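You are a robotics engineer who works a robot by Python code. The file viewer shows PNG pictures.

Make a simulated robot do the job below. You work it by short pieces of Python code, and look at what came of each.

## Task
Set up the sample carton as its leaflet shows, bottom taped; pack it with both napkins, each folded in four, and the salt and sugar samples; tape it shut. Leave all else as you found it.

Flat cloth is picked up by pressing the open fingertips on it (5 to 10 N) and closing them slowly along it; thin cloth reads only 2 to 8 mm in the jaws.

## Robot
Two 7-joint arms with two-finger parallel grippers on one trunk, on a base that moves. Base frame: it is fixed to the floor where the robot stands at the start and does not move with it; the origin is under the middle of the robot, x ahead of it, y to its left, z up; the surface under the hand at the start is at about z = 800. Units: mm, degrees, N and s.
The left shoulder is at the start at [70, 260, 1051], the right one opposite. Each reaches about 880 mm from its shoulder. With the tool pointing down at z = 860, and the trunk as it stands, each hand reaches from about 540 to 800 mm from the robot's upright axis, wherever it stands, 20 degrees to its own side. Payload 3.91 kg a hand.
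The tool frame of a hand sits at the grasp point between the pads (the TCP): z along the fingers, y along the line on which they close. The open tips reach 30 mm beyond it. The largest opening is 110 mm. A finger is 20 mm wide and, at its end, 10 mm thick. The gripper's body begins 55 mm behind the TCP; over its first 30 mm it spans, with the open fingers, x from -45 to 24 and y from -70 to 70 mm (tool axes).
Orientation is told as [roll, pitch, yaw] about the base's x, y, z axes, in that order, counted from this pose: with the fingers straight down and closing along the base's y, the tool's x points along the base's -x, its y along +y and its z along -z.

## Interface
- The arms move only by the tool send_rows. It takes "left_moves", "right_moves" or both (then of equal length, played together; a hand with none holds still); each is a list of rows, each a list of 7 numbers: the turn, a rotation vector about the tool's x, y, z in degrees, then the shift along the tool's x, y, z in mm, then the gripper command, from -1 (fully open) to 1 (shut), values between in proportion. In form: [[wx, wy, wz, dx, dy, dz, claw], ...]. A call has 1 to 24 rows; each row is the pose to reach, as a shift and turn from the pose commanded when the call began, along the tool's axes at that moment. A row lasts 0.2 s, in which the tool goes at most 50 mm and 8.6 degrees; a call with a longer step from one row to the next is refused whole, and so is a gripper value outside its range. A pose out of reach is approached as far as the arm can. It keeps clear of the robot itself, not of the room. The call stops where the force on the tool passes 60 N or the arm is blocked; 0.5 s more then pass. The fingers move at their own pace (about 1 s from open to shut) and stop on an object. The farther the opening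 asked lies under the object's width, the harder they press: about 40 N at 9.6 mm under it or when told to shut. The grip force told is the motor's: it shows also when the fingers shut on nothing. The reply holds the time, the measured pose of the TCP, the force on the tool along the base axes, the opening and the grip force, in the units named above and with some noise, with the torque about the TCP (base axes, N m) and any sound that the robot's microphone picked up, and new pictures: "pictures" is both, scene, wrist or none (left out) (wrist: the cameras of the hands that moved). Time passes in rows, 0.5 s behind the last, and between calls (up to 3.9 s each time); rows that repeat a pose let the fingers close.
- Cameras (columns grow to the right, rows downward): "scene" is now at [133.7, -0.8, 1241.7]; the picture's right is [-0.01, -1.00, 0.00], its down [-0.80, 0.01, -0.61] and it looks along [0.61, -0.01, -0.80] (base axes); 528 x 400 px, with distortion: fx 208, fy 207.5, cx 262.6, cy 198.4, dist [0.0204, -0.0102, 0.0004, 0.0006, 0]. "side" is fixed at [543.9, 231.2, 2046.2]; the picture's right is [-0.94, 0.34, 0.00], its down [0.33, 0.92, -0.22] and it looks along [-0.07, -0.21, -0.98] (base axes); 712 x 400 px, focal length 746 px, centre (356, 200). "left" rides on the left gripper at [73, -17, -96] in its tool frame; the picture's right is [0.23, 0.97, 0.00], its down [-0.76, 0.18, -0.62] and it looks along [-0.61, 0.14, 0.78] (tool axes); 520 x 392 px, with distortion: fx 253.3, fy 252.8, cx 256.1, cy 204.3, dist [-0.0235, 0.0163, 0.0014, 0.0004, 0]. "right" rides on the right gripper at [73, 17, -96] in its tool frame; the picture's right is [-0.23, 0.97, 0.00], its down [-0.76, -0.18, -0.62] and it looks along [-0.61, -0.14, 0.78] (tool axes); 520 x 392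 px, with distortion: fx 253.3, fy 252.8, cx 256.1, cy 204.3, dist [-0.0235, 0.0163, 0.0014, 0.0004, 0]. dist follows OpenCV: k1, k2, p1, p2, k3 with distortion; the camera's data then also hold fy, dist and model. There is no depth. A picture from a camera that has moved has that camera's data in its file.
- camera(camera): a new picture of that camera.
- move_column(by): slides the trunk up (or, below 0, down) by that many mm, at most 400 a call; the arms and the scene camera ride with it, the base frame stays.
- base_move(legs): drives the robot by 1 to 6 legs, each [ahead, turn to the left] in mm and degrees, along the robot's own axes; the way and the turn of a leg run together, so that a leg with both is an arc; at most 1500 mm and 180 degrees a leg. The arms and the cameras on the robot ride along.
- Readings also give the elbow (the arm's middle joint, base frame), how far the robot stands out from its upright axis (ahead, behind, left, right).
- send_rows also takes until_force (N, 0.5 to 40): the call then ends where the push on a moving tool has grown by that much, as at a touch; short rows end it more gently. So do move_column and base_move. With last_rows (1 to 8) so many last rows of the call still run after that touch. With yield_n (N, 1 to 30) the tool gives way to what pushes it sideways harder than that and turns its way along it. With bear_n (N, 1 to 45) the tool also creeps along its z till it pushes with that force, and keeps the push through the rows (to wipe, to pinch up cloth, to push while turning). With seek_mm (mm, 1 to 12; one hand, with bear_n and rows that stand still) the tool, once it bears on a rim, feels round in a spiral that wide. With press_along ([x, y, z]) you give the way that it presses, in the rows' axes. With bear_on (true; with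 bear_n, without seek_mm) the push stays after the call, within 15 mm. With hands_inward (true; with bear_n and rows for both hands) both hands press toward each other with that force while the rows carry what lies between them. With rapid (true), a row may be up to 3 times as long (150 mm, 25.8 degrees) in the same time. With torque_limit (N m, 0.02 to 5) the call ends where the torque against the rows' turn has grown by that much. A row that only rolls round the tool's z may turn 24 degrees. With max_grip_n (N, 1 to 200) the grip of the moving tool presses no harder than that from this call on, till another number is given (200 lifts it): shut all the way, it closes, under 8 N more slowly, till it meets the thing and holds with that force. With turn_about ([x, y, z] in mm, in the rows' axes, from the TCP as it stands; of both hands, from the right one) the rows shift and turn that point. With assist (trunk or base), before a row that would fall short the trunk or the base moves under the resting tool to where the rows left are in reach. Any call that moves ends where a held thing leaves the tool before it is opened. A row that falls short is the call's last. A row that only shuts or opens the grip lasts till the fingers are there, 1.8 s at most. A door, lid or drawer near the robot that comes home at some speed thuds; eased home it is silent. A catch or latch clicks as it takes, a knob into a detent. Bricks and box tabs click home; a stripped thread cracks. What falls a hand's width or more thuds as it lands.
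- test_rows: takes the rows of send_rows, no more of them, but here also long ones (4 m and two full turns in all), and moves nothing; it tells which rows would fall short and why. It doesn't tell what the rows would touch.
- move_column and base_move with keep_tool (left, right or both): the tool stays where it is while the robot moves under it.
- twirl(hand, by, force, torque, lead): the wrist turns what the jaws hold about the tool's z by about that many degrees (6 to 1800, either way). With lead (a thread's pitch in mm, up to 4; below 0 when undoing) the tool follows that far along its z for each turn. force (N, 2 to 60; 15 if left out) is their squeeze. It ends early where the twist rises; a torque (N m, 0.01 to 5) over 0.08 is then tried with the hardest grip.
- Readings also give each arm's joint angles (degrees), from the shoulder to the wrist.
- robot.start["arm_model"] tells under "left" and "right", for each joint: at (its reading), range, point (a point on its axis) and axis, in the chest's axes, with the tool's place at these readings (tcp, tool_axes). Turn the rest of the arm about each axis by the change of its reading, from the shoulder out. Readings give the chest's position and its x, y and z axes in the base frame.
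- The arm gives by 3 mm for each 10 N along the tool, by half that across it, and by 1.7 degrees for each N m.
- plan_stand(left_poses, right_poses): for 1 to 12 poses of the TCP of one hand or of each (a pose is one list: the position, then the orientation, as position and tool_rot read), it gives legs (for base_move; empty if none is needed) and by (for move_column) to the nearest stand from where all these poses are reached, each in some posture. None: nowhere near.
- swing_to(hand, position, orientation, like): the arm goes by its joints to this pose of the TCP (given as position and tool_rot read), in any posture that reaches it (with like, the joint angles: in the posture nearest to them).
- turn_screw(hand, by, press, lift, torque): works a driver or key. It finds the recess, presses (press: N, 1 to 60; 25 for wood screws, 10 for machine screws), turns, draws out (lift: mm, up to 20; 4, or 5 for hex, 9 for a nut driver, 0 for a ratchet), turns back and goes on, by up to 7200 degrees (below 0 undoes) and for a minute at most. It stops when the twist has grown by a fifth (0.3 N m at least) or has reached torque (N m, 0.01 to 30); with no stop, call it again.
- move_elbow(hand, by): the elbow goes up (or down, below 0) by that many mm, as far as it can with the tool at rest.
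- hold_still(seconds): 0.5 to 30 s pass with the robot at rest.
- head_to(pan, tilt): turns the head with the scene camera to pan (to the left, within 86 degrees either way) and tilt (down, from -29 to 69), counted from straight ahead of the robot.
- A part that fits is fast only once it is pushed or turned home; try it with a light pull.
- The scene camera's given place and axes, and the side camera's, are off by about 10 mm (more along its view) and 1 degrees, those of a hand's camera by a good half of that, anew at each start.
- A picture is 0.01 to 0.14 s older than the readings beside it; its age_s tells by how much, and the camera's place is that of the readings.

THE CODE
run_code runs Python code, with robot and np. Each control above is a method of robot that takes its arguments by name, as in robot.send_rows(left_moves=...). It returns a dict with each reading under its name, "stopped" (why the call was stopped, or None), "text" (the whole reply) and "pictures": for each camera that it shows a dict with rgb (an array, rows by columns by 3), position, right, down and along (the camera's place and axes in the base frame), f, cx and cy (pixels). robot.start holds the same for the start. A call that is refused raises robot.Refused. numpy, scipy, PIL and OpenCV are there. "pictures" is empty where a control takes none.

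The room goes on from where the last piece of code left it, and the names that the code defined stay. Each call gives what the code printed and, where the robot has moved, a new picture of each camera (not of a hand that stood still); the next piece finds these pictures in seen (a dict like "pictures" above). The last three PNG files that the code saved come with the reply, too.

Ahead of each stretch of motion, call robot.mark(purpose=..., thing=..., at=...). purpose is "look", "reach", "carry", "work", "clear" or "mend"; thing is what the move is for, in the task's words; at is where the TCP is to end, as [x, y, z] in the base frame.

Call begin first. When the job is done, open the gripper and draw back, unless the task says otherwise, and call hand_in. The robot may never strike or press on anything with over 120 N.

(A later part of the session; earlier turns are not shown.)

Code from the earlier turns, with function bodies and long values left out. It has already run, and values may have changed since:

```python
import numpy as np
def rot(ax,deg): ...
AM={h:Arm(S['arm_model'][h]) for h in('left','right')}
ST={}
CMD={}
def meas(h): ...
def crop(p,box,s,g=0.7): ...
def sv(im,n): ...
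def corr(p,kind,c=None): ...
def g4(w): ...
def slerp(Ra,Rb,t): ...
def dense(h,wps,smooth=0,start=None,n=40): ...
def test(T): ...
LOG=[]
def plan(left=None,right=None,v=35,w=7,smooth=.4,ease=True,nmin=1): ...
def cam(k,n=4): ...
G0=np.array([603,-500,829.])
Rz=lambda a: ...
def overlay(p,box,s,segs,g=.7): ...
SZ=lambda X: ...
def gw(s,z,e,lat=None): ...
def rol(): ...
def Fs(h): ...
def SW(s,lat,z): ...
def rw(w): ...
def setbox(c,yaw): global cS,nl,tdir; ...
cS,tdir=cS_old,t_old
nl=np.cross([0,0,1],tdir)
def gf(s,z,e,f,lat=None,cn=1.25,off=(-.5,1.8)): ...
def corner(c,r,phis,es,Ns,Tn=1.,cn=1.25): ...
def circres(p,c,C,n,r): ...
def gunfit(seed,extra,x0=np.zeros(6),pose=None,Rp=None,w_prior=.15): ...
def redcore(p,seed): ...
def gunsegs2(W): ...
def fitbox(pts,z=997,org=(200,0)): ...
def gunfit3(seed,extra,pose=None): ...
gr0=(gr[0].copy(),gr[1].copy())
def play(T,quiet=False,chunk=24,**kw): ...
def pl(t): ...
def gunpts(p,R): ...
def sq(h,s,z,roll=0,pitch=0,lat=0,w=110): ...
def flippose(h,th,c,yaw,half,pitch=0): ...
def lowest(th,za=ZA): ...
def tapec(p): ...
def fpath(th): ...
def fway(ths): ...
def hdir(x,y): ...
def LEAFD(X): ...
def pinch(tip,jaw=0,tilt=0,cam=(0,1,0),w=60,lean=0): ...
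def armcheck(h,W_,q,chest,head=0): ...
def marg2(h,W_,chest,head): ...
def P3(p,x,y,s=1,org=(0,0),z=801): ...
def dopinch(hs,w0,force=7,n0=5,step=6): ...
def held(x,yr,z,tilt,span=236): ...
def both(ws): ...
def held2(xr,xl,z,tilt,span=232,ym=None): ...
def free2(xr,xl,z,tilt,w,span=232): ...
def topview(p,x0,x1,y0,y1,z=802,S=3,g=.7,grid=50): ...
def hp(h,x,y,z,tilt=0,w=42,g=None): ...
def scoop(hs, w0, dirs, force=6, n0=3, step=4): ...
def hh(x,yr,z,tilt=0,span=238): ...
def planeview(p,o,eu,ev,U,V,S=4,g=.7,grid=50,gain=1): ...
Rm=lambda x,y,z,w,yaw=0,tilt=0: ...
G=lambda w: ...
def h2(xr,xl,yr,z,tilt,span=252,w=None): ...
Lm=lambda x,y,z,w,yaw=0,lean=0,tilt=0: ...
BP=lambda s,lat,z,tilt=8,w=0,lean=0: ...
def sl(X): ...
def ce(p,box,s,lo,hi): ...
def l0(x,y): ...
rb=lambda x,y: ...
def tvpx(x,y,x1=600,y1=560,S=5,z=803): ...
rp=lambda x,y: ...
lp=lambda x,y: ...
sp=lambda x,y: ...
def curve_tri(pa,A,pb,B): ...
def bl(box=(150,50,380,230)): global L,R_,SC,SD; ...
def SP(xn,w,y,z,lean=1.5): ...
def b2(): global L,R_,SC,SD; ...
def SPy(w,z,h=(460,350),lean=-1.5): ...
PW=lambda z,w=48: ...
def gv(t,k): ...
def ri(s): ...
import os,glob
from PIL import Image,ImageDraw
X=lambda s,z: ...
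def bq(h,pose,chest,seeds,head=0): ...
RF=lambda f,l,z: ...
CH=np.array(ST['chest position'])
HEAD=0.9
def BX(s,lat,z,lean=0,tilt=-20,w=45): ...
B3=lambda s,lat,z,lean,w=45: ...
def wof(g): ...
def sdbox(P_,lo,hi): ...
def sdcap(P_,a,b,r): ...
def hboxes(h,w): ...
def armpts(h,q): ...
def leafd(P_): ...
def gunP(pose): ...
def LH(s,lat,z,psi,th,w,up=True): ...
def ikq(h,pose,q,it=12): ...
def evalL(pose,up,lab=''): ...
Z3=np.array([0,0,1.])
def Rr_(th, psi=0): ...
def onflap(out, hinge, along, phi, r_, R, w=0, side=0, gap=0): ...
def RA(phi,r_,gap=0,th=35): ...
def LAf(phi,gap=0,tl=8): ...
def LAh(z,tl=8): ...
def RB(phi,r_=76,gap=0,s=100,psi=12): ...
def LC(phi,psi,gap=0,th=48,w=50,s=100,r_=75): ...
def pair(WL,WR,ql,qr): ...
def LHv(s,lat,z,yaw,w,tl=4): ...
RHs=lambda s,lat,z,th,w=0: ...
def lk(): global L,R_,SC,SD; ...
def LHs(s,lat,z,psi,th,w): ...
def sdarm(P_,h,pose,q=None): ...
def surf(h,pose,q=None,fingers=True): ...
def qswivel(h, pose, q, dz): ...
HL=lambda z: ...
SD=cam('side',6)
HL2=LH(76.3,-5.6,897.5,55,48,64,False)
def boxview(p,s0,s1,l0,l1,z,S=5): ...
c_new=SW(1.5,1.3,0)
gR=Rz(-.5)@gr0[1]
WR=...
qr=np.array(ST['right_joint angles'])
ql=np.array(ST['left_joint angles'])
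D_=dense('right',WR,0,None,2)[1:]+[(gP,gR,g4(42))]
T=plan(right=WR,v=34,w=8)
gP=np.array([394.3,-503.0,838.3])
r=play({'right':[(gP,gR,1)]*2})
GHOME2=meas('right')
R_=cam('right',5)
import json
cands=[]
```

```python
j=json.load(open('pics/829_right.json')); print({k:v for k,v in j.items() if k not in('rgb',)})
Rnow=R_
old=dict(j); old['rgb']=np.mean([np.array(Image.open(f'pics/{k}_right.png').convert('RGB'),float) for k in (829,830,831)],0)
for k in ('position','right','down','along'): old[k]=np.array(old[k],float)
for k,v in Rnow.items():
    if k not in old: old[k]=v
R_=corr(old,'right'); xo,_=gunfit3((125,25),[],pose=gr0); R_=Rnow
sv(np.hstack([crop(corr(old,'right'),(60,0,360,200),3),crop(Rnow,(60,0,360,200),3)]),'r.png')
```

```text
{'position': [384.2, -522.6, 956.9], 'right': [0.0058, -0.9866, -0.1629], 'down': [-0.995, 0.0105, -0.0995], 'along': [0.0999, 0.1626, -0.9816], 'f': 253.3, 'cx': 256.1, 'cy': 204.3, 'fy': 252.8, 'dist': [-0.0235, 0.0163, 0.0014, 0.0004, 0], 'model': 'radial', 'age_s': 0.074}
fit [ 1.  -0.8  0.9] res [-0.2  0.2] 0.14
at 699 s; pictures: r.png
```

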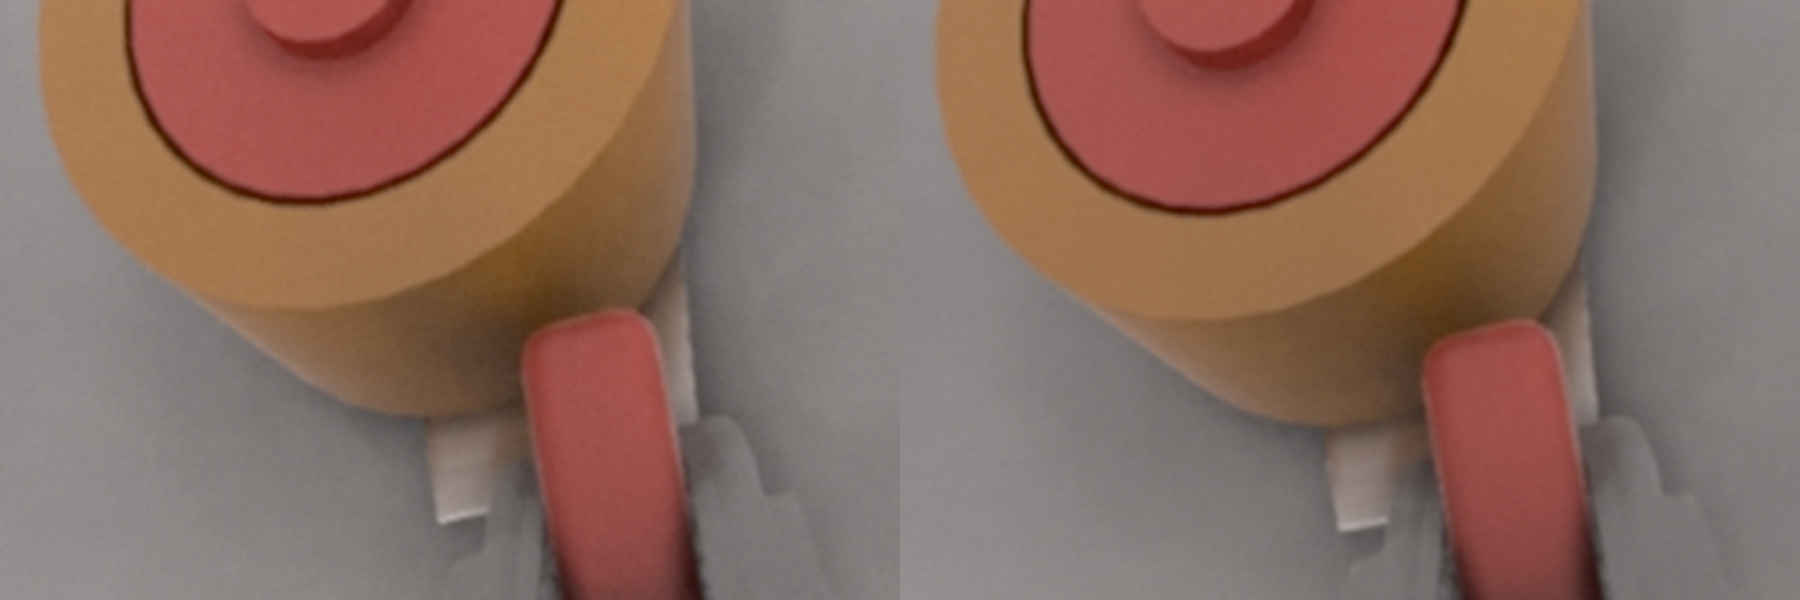

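```python
hd=np.array([.988,.156,0]); gr=(gr0[0]+1.6*hd,gr0[1]); ROL=gr[1].T@(G0-gr[0]); LAT=-2.5
qL=np.array(ST['left_joint angles']); PLn=(*meas('left'),g4(64)); SL=surf('left',PLn,qL); print(armpts('left',qL)[3:6].round(), [SZ(x) for x in armpts('left',qL)[3:6]])
def boxd(P_): return sdbox((P_-cS)@np.stack([tdir,nl,Z3],1),(-131.5,-97,800),(131.5,97,904))
def chk(D_,q,pl=None,qlv=None,show=True):
    pl=PLn if pl is None else pl; qlv=qL if qlv is None else qlv; SLx=surf('left',pl,qlv)
    for w_ in D_:
        q,m_=ikq('right',w_,q,6); Gp=gunP(w_); PR=surf('right',(w_[0],w_[1],g4(22)),q)
        if show: print(SZ(w_[0]+w_[1]@ROL).round(),'m',round(m_),q.round().astype(int).tolist(),'gun-L',round(sdarm(Gp,'left',pl,qlv).min()),'R-L',round(min(sdarm(PR,'left',pl,qlv).min(),sdarm(SLx,'right',(w_[0],w_[1],g4(22)),q).min())),'box',round(boxd(Gp).min()),'low',round(Gp[:,2].min()),'xmax',round(max(PR[:,0].max(),Gp[:,0].max())),'leaf',round(leafd(np.vstack([PR,Gp]))))
    return q
p_,R2=CMD['right']; W1=gw(215,985,72,10)
WG_=[(p_+[10,6,105],R2,1),(np.array([425,-445,1045.]),slerp(R2,W1[1],.45),1),W1,gw(90,1056,84,14),gw(-40,1062,97,16),gw(-148,1010,108,6),gw(-165,925,112,0),gw(-160,858,112)]
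D_=dense('right',WG_,0,None,2)[1:]
qr=chk(D_,np.array(ST['right_joint angles']))
```

```text
[[ 418.  246. 1131.]
 [ 378.   16. 1127.]
 [ 339.  -23. 1072.]] [array([-289.3,  -96.4, 1131.1]), array([ -55.3,  -90.8, 1127.3]), array([ -10.2, -120.9, 1071.9])]
[405. 230. 882.] m 26 [38, 90, -96, 118, 14, -22, -102] gun-L 245 R-L 273 box 201 low 852 xmax 616 leaf 224
[401. 235. 934.] m 19 [15, 96, -67, 125, 7, -23, -97] gun-L 244 R-L 280 box 197 low 905 xmax 621 leaf 213
[355. 221. 922.] m 21 [11, 96, -32, 123, -39, -5, -71] gun-L 207 R-L 278 box 162 low 890 xmax 626 leaf 207
[306. 187. 922.] m 10 [78, 82, -75, 112, -74, 18, -65] gun-L 180 R-L 268 box 141 low 891 xmax 607 leaf 211
[258. 104. 936.] m 10 [122, 66, -129, 99, -74, 50, -66] gun-L 155 R-L 257 box 114 low 912 xmax 543 leaf 163
[215.  10. 985.] m -14 [123, 51, -144, 90, -81, 78, -78] gun-L 102 R-L 260 box 104 low 971 xmax 576 leaf 130
[ 152.   12. 1020.] m 8 [127, 44, -139, 95, -68, 81, -52] gun-L 62 R-L 229 box 104 low 1006 xmax 596 leaf 134
[  90.   14. 1056.] m 22 [126, 39, -125, 95, -62, 80, -28] gun-L 40 R-L 188 box 139 low 1043 xmax 615 leaf 152
[  25.   15. 1058.] m 27 [122, 29, -117, 91, -57, 78, -12] gun-L 21 R-L 130 box 141 low 1045 xmax 635 leaf 166
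[ -40.   16. 1062.] m 30 [122, 15, -117, 81, -53, 81, -2] gun-L 20 R-L 98 box 145 low 1049 xmax 655 leaf 180
[ -94.   11. 1035.] m 26 [120, 3, -120, 72, -47, 83, 7] gun-L 17 R-L 65 box 118 low 1022 xmax 667 leaf 186
[-148.    6. 1010.] m 15 [117, -8, -128, 60, -18, 88, 34] gun-L 16 R-L 56 box 94 low 997 xmax 678 leaf 192
[-156.    3.  967.] m 11 [113, -12, -131, 57, -16, 87, 35] gun-L 15 R-L 33 box 55 low 954 xmax 679 leaf 191
[-165.    0.  925.] m 7 [108, -16, -134, 53, -12, 87, 38] gun-L 21 R-L 28 box 26 low 912 xmax 680 leaf 191
[-162.   -1.  892.] m 6 [105, -17, -135, 52, -17, 85, 32] gun-L 30 R-L 39 box 17 low 879 xmax 678 leaf 189
[-160.   -2.  858.] m 6 [102, -17, -137, 51, -20, 83, 28] gun-L 28 R-L 58 box 15 low 845 xmax 677 leaf 185
at 699 s; pictures: none, as the robot has not moved
```

```python
W1=gw(205,968,86,10)
WG_=[(p_+[10,6,105],R2,1),(np.array([425,-430,1055.]),slerp(R2,W1[1],.5),1),W1,gw(110,1045,90,14),gw(30,1062,94,16)]
qr=chk(dense('right',WG_,0,None,2)[1:],np.array(ST['right_joint angles']))
T=plan(right=WG_,v=30,w=7)
r=test(T)
if 'every row' in r['text']:
    robot.mark(purpose="carry",thing="tape gun",at=gw(-150,858,112)[0].tolist())
    r=play(T); lk(); print(rol(),ST['right_elbow'])
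```

```text
[405. 230. 882.] m 26 [38, 90, -96, 118, 14, -22, -102] gun-L 245 R-L 273 box 201 low 852 xmax 616 leaf 224
[401. 235. 934.] m 19 [15, 96, -67, 125, 7, -23, -97] gun-L 244 R-L 280 box 197 low 905 xmax 621 leaf 213
[356. 218. 917.] m 19 [1, 91, -13, 125, -53, -7, -66] gun-L 203 R-L 269 box 159 low 885 xmax 623 leaf 198
[310. 175. 913.] m 12 [112, 76, -112, 114, -72, 19, -54] gun-L 171 R-L 259 box 134 low 883 xmax 596 leaf 205
[256.  97. 926.] m 11 [123, 60, -130, 104, -73, 47, -51] gun-L 135 R-L 233 box 112 low 903 xmax 551 leaf 158
[205.  10. 968.] m 3 [125, 42, -144, 94, -72, 76, -56] gun-L 86 R-L 224 box 85 low 955 xmax 591 leaf 133
[ 158.   12. 1006.] m 11 [127, 39, -136, 96, -68, 78, -41] gun-L 65 R-L 210 box 93 low 993 xmax 604 leaf 134
[ 110.   14. 1045.] m 17 [129, 35, -130, 95, -63, 81, -28] gun-L 42 R-L 187 box 128 low 1032 xmax 617 leaf 148
[  70.   15. 1053.] m 23 [126, 31, -124, 93, -61, 80, -19] gun-L 31 R-L 155 box 136 low 1040 xmax 628 leaf 157
[  30.   16. 1062.] m 26 [125, 25, -121, 89, -57, 81, -11] gun-L 24 R-L 130 box 145 low 1049 xmax 639 leaf 167
TEST 26 rows: every row is in reach
stopped: None | clock 705.1
R [463.3, -144.0, 1255.2] [-32.3, -39.7, -168.9] F [0.3, 0.2, -3.0] M [-0.32, -0.03, 0.03] w 21.8 40.1 q [122, 24, -116, 87, -70, 79, -20]
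F L [-0.8 -1.9 19.7] R [-0.3  0.3 -3. ]
[  29.4   16.2 1058.8] [389.0, -391.0, 1461.0]
at 705 s; pictures: scene, right, side, sd.png, sc.png
```

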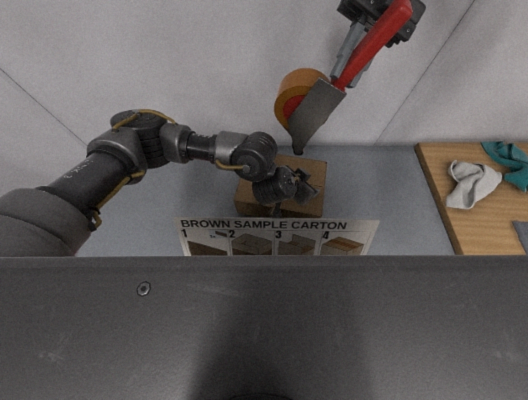

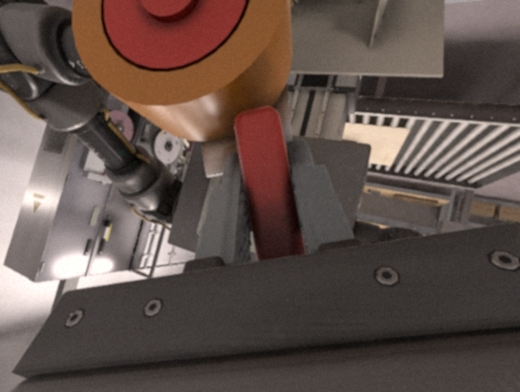

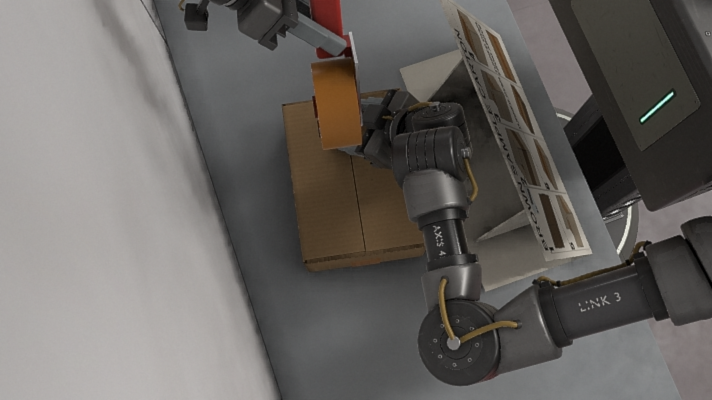

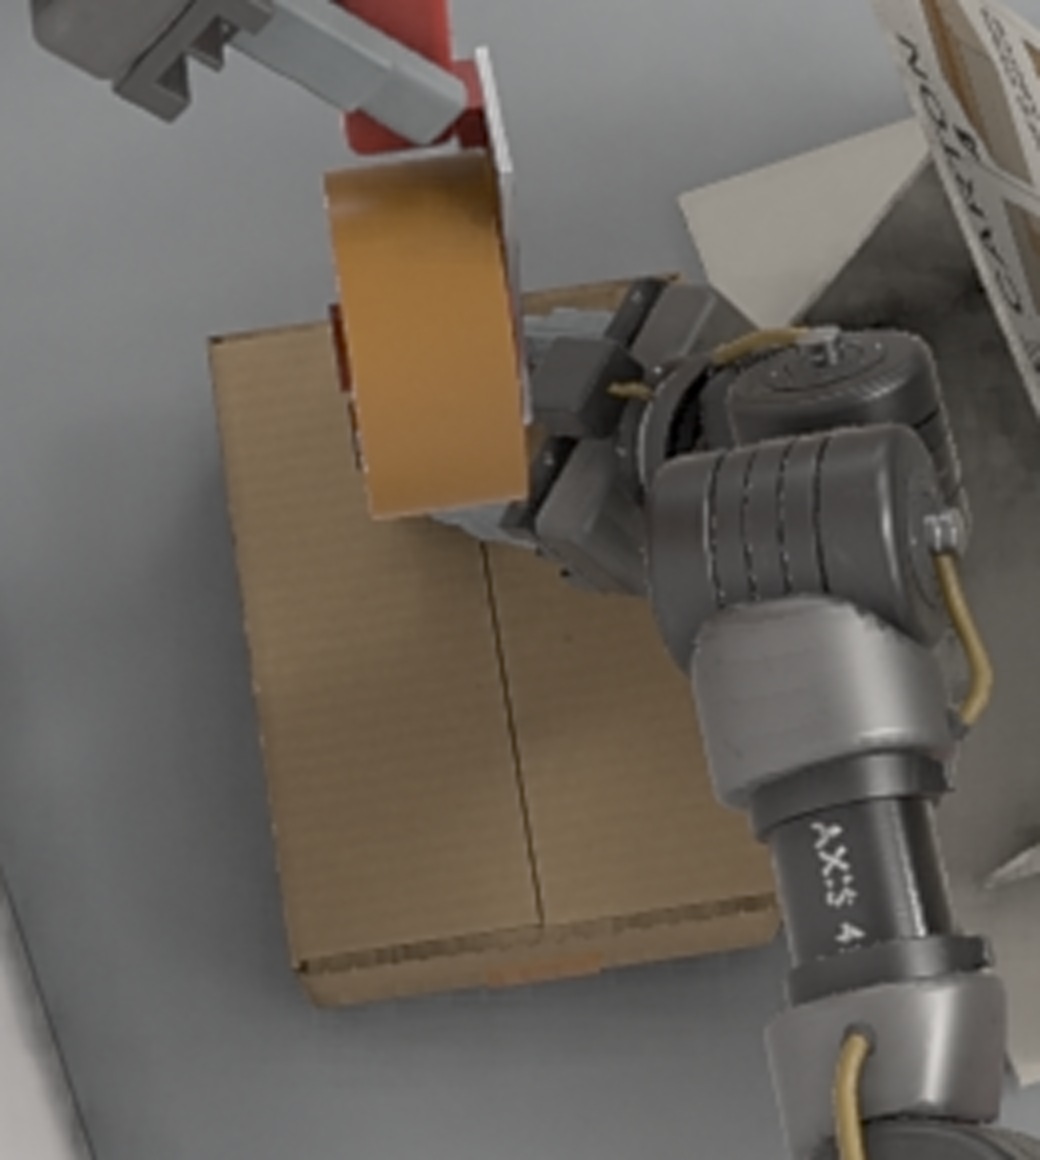

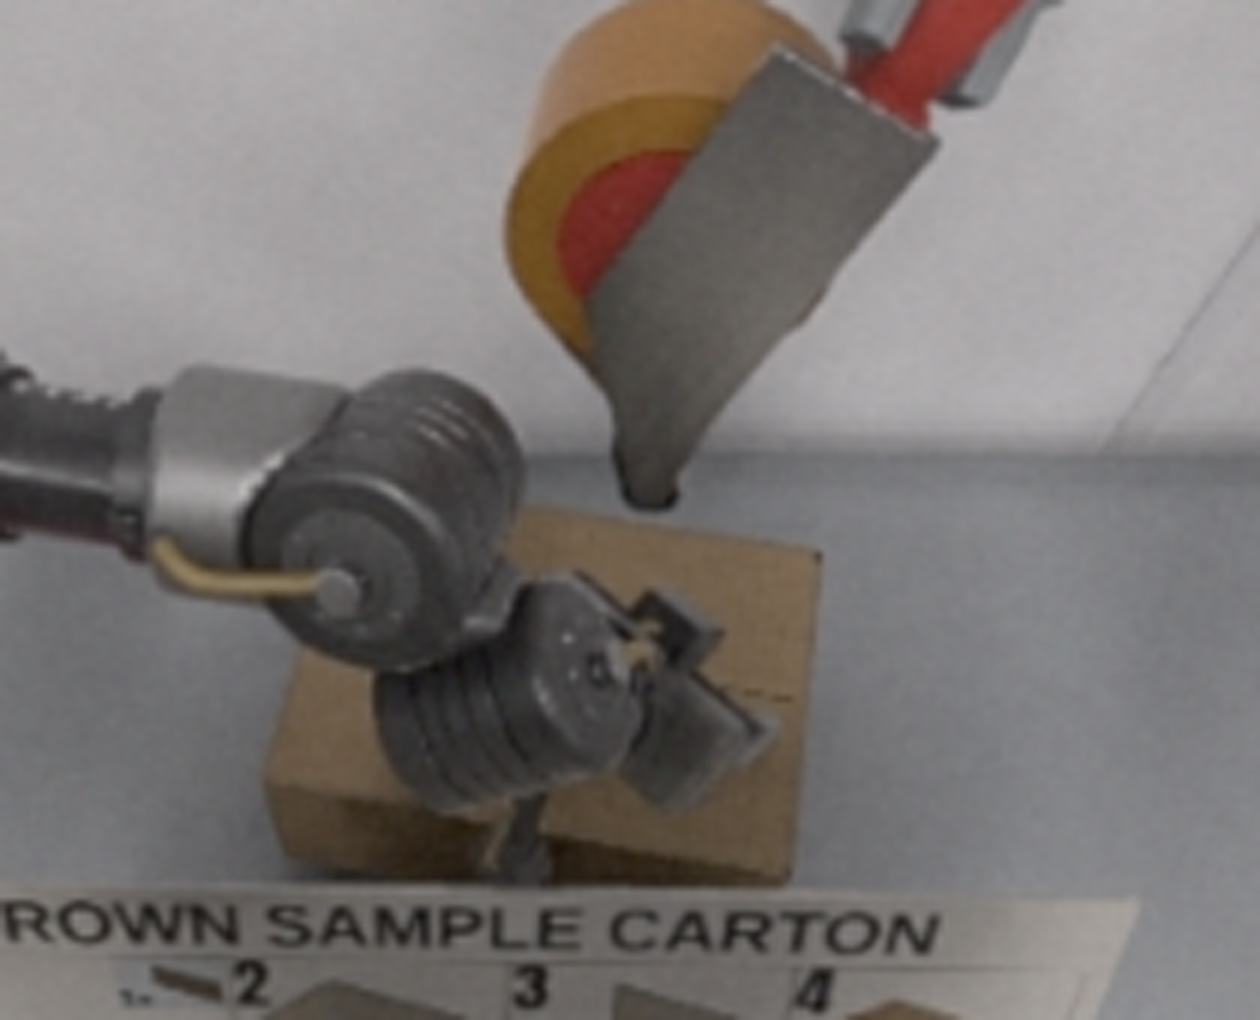

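```python
WG_=[gw(-50,1052,98,13),gw(-145,995,108,3),gw(-160,925,112,-2),gw(-157,860,112)]
qr=chk(dense('right',WG_,0,None,2)[1:],np.array(ST['right_joint angles']))
T=plan(right=WG_,v=22,w=6)
r=test(T)
if 'every row' in r['text']:
    r=play(T); lk(); print(rol(),ST['right_elbow']); Fb=Fs('right')
    print(armpts('right',np.array(ST['right_joint angles']))[3:].round())
    sv(crop(SD,(170,60,470,360),4),'sd.png')
```

```text
[ -10.   14. 1057.] m 29 [123, 20, -118, 86, -54, 80, -4] gun-L 18 R-L 104 box 140 low 1044 xmax 647 leaf 173
[ -50.   13. 1052.] m 31 [121, 13, -116, 80, -53, 80, 0] gun-L 18 R-L 86 box 135 low 1039 xmax 655 leaf 179
[ -98.    8. 1023.] m 25 [118, 2, -119, 71, -48, 82, 7] gun-L 14 R-L 54 box 106 low 1010 xmax 665 leaf 183
[-145.    3.  995.] m 15 [116, -8, -127, 62, -23, 86, 29] gun-L 17 R-L 45 box 79 low 982 xmax 675 leaf 188
[-152.    0.  960.] m 11 [112, -12, -130, 59, -21, 86, 31] gun-L 17 R-L 28 box 47 low 947 xmax 676 leaf 188
[-160.   -2.  925.] m 8 [109, -15, -134, 55, -13, 86, 37] gun-L 19 R-L 26 box 22 low 912 xmax 677 leaf 188
[-158.   -2.  892.] m 7 [106, -16, -135, 54, -20, 84, 30] gun-L 29 R-L 38 box 13 low 880 xmax 676 leaf 187
[-157.   -2.  860.] m 6 [102, -17, -136, 52, -22, 82, 26] gun-L 28 R-L 58 box 12 low 847 xmax 676 leaf 187
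TEST 19 rows: every row is in reach
stopped: None | clock 709.6
R [495.1, 103.1, 1059.2] [-8.7, -44.2, 174.5] F [0.5, 0.4, -3.0] M [-0.2, -0.04, 0.04] w 21.8 40.0 q [100, -20, -135, 46, -41, 84, 9]
F L [-0.2 -2.3 19.1] R [-0.5  0.4 -3. ]
[-155.7   -0.5  855.4] [421.0, -109.0, 1326.0]
[[ 422. -109. 1326.]
 [ 573.   53. 1251.]
 [ 625.   62. 1193.]
 [ 588.   74. 1154.]]
at 710 s; pictures: scene, right, side, sc.png, sd.png
```

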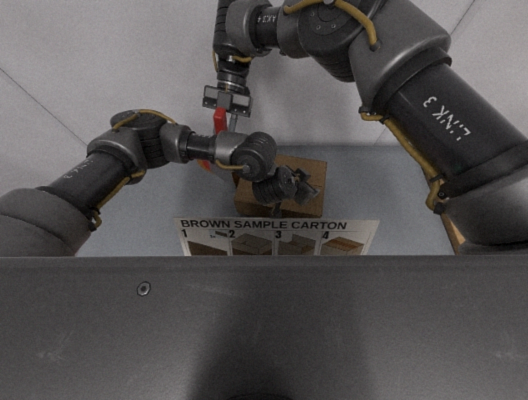

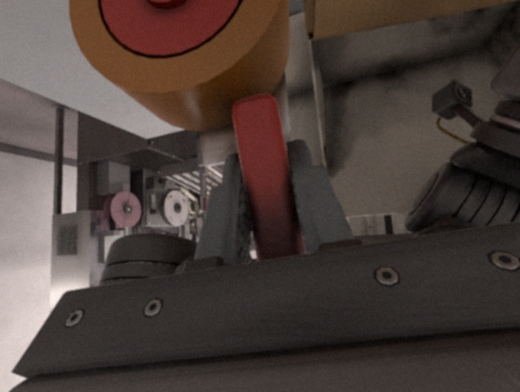

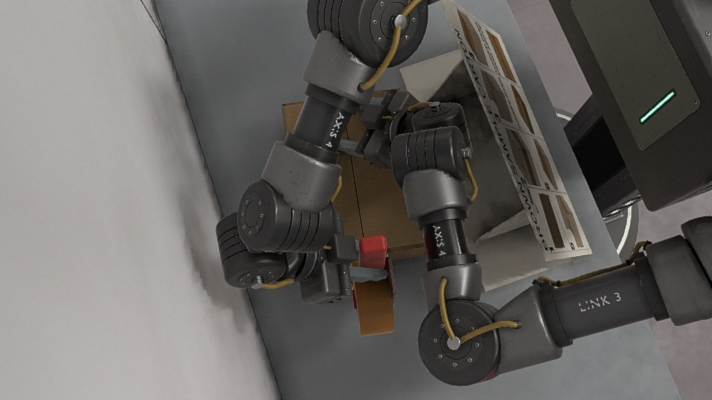

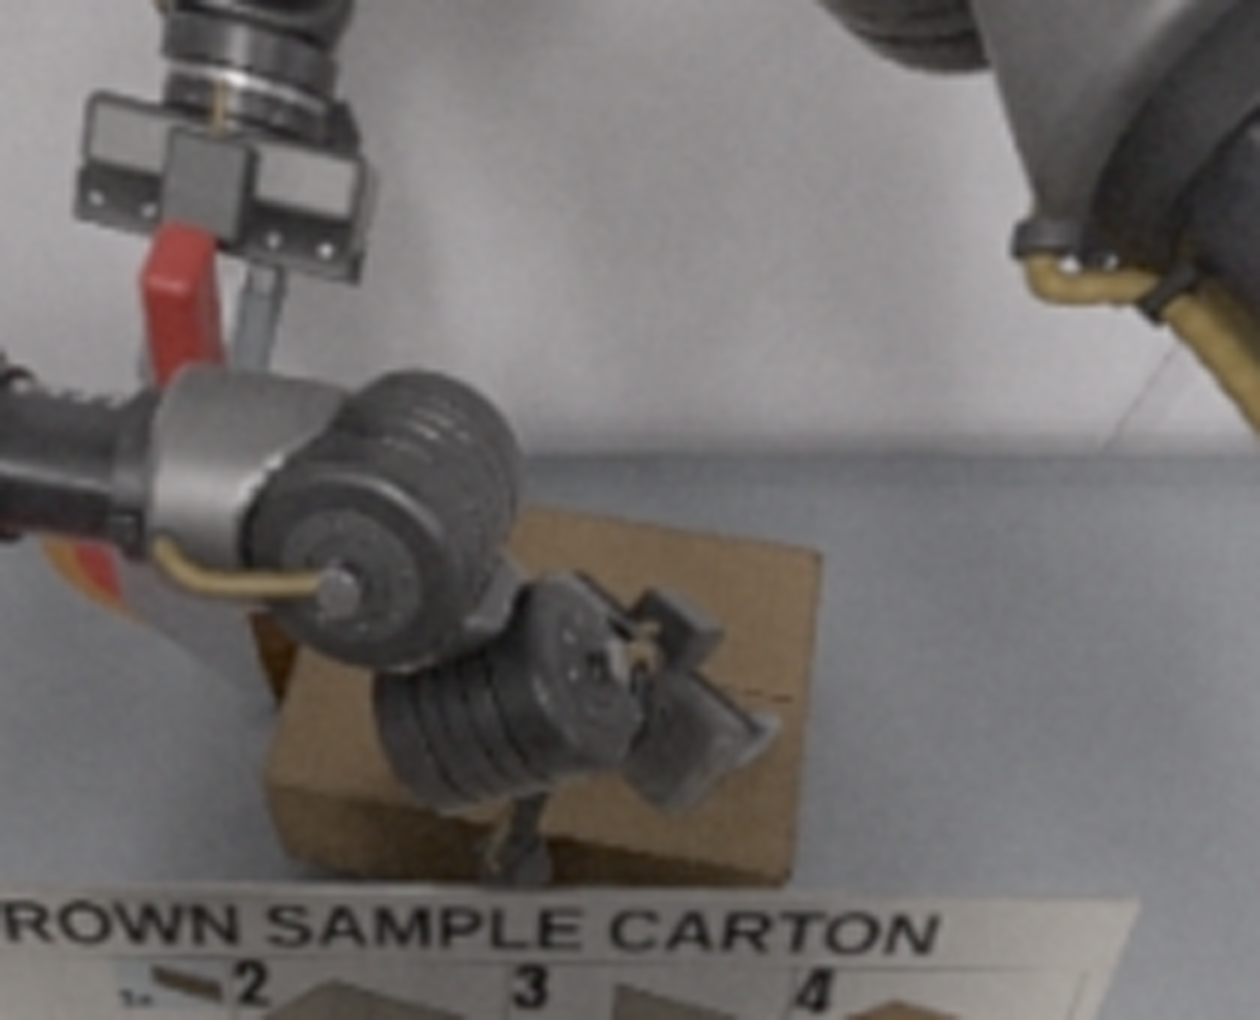

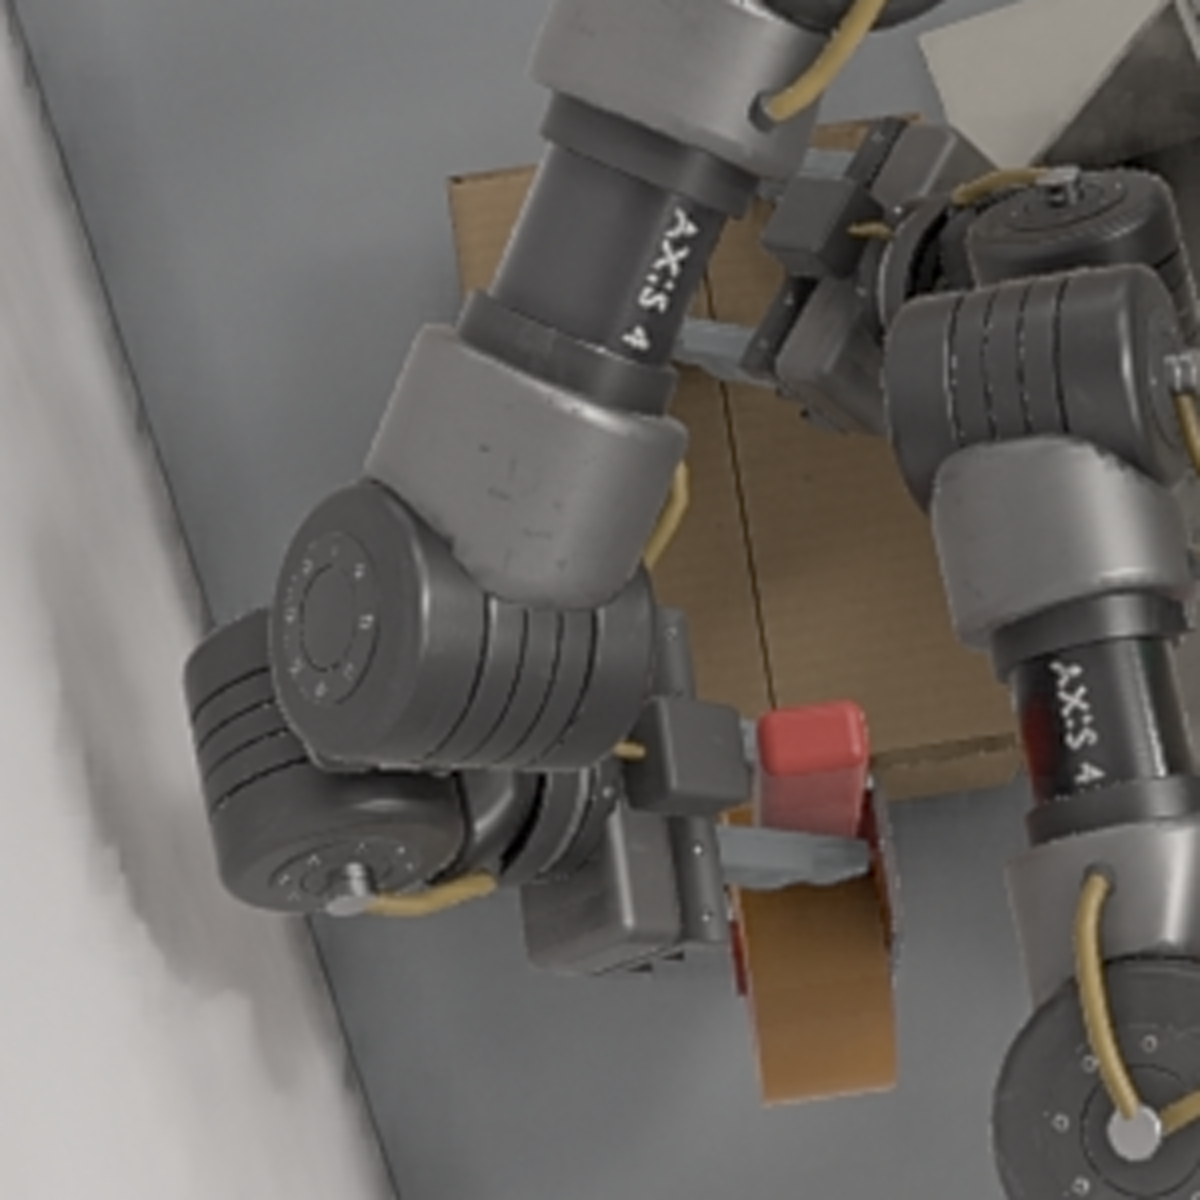

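```python
print(LOG[-1][-600:])
R_=cam('right',6); SD=cam('side',4); SC=cam('scene',4)
x_,(M_,Wf_)=gunfit3((125,15),[])
sv(np.hstack([crop(Rnow,(60,0,360,270),3),crop(R_,(60,0,360,270),3)]),'r.png')
```

```text
wrist_force: [0.5, 0.4, -3.0]
right_moment: [-0.2, -0.04, 0.04]
right_gripper_width: 21.8
right_finger_force: 40.0
right_joint angles: [100.5, -20.1, -134.8, 45.8, -41.4, 84.2, 9.3]
right_elbow: [421.0, -109.0, 1326.0]
right joints allow a turn about the tool's z of: [170.0, -230.0]
trunk travel left (down, up): [-793.0, 147.0]
robot x, y, heading: [7.6, -8.3, 0.9]
stands out: [680.0, 280.0, 320.0, 330.0]
chest position: [2.4, -6.2, 1283.7]
chest axes: [[0.9999, 0.0156, 0.0012], [-0.0155, 0.9999, -0.0005], [-0.0012, 0.0005, 1.0]]
head pan, tilt: [0.1, 63.9]
stops so far: 1, the hardest at 67 N
fit [1.1 2.9 4.4] res [0.6 0.9] 0.22
at 710 s; pictures: r.png
```

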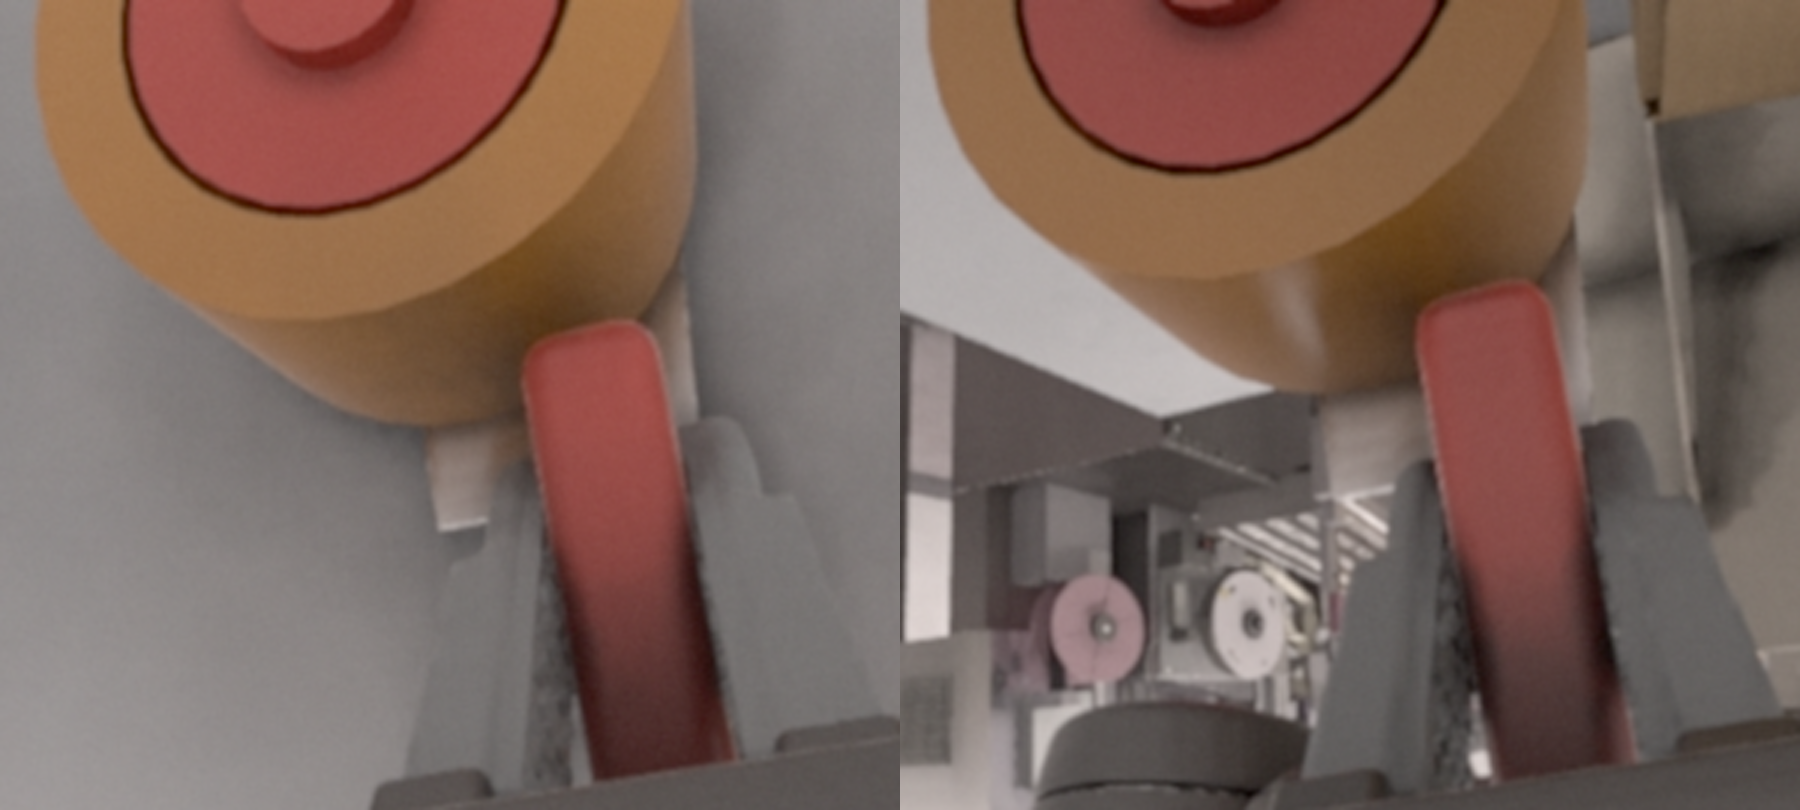

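```python
def selfd(w_,q):
    J=armpts('right',q); Gp=gunP(w_); return min(sdcap(Gp,J[3],J[4],42).min(),sdcap(Gp,J[4],J[4],56).min())
q_=np.array([122,24,-116,87,-70,79,-20.]); Rc=rot([0,0,1],HEAD)
for w_ in [gw(30,1062,94,16),gw(-50,1052,98,13),gw(-98,1023,103,8),gw(-145,995,108,3),gw(-152,960,110,0),gw(-160,925,112,-2),gw(-157,860,112)]:
    q_,e=AM['right'].ik(Rc.T@(w_[0]-CH),Rc.T@w_[1],q_); out=[]
    for dz in (-60,-30,0,20):
        q2=qswivel('right',w_,q_,dz); out.append((q2.round().astype(int).tolist()[1::3]+[round(q2[5])],round(selfd(w_,q2))))
    print(SZ(w_[0]+w_[1]@ROL).round(),round(e,1),out)
# history of the handle's end in the hand camera during the first taping
def hend(fn):
    a=np.array(Image.open(fn).convert('RGB'),float); col=a[80:140,252:266].mean(1); red=(col[:,0]>1.6*col[:,1])&(col[:,2]>.8*col[:,1]); return 80+int(np.argmax(red)) if red.any() else None
last=None
for k in range(829,1100):
    fn=f'pics/{k}_right.png'
    if os.path.exists(fn):
        j=json.load(open(fn[:-3]+'json')); p=np.round(j['position']).tolist()
        if p!=last: print(k,p,hend(fn)); last=p
```

```text
[  30.   16. 1062.] 0.1 [([24, -81, 77], 71), ([24, -81, 77], 71), ([25, -70, 79], 69), ([26, -49, 81], 63)]
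[ -50.   13. 1052.] 0.0 [([10, -81, 78], 70), ([10, -81, 78], 70), ([11, -69, 79], 68), ([14, -39, 81], 63)]
[ -98.    8. 1023.] 0.0 [([-5, -81, 85], 61), ([-5, -81, 85], 61), ([-1, -67, 82], 63), ([4, -19, 82], 64)]
[-145.    3.  995.] 0.0 [([-20, -69, 99], 43), ([-20, -69, 99], 43), ([-16, -60, 92], 49), ([-7, -15, 86], 61)]
[-152.   -0.  960.] 0.1 [([-20, -60, 93], 48), ([-20, -60, 93], 48), ([-19, -58, 92], 49), ([-11, -13, 85], 63)]
[-160.   -2.  925.] 0.0 [([-20, -45, 90], 51), ([-20, -45, 90], 51), ([-20, -45, 90], 51), ([-15, -17, 86], 61)]
[-157.   -2.  860.] 0.2 [([-20, -42, 84], 58), ([-20, -42, 84], 58), ([-20, -43, 84], 58), ([-16, -7, 82], 68)]
829 [384.0, -523.0, 957.0] 108
833 [401.0, -515.0, 1067.0] 108
843 [589.0, -29.0, 1228.0] 106
925 [588.0, -11.0, 1185.0] 107
935 [590.0, 2.0, 1228.0] 107
945 [537.0, -286.0, 1170.0] 106
955 [532.0, -323.0, 1136.0] 107
966 [530.0, -320.0, 1115.0] 107
977 [545.0, -248.0, 1148.0] 108
987 [542.0, -269.0, 1214.0] 107
1010 [568.0, -132.0, 1262.0] 106
1021 [602.0, 51.0, 1169.0] 107
1032 [599.0, 35.0, 1209.0] 107
1044 [510.0, -360.0, 1170.0] 107
1054 [502.0, -398.0, 1083.0] 108
1065 [504.0, -390.0, 1097.0] 113
1076 [535.0, -358.0, 1117.0] 112
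1089 [548.0, -293.0, 1123.0] 114
at 710 s; pictures: none, as the robot has not moved
```

```python
gr_a=gr
gr=(gr0[0]-5.1*hd,gr0[1]); ROL=gr[1].T@(G0-gr[0])
def WN(g,pose): M=pose[1]@g[1].T; return lambda Y:pose[0]+M@(np.array(Y,float)-g[0])
# features measured in the first picture of this grip, carried to the present one by the model
feat=[((528,352),850),((650,328),850),((440,528),803),((305,212),851.5),((320,68),852)]
out=[]
for (x,y),z in feat:
    Xw=P3(Rnow,x,y,3,(60,0),z); Xg=gr_a[0]+gr_a[1]@GHOME2[1].T@(Xw-GHOME2[0]); out.append(([WN(gr,meas('right'))(Xg)],'cyan'))
sv(overlay(R_,(60,0,360,270),4,out),'r.png')
sv(overlay(SD,(300,200,460,360),7,gunsegs2(WN(gr,meas('right')))),'sd.png')
print(rol(),Fs('right'))
```

```text
[-156.4   -0.5  848.7] [-0.5  0.4 -3. ]
at 710 s; pictures: r.png, sd.png
```

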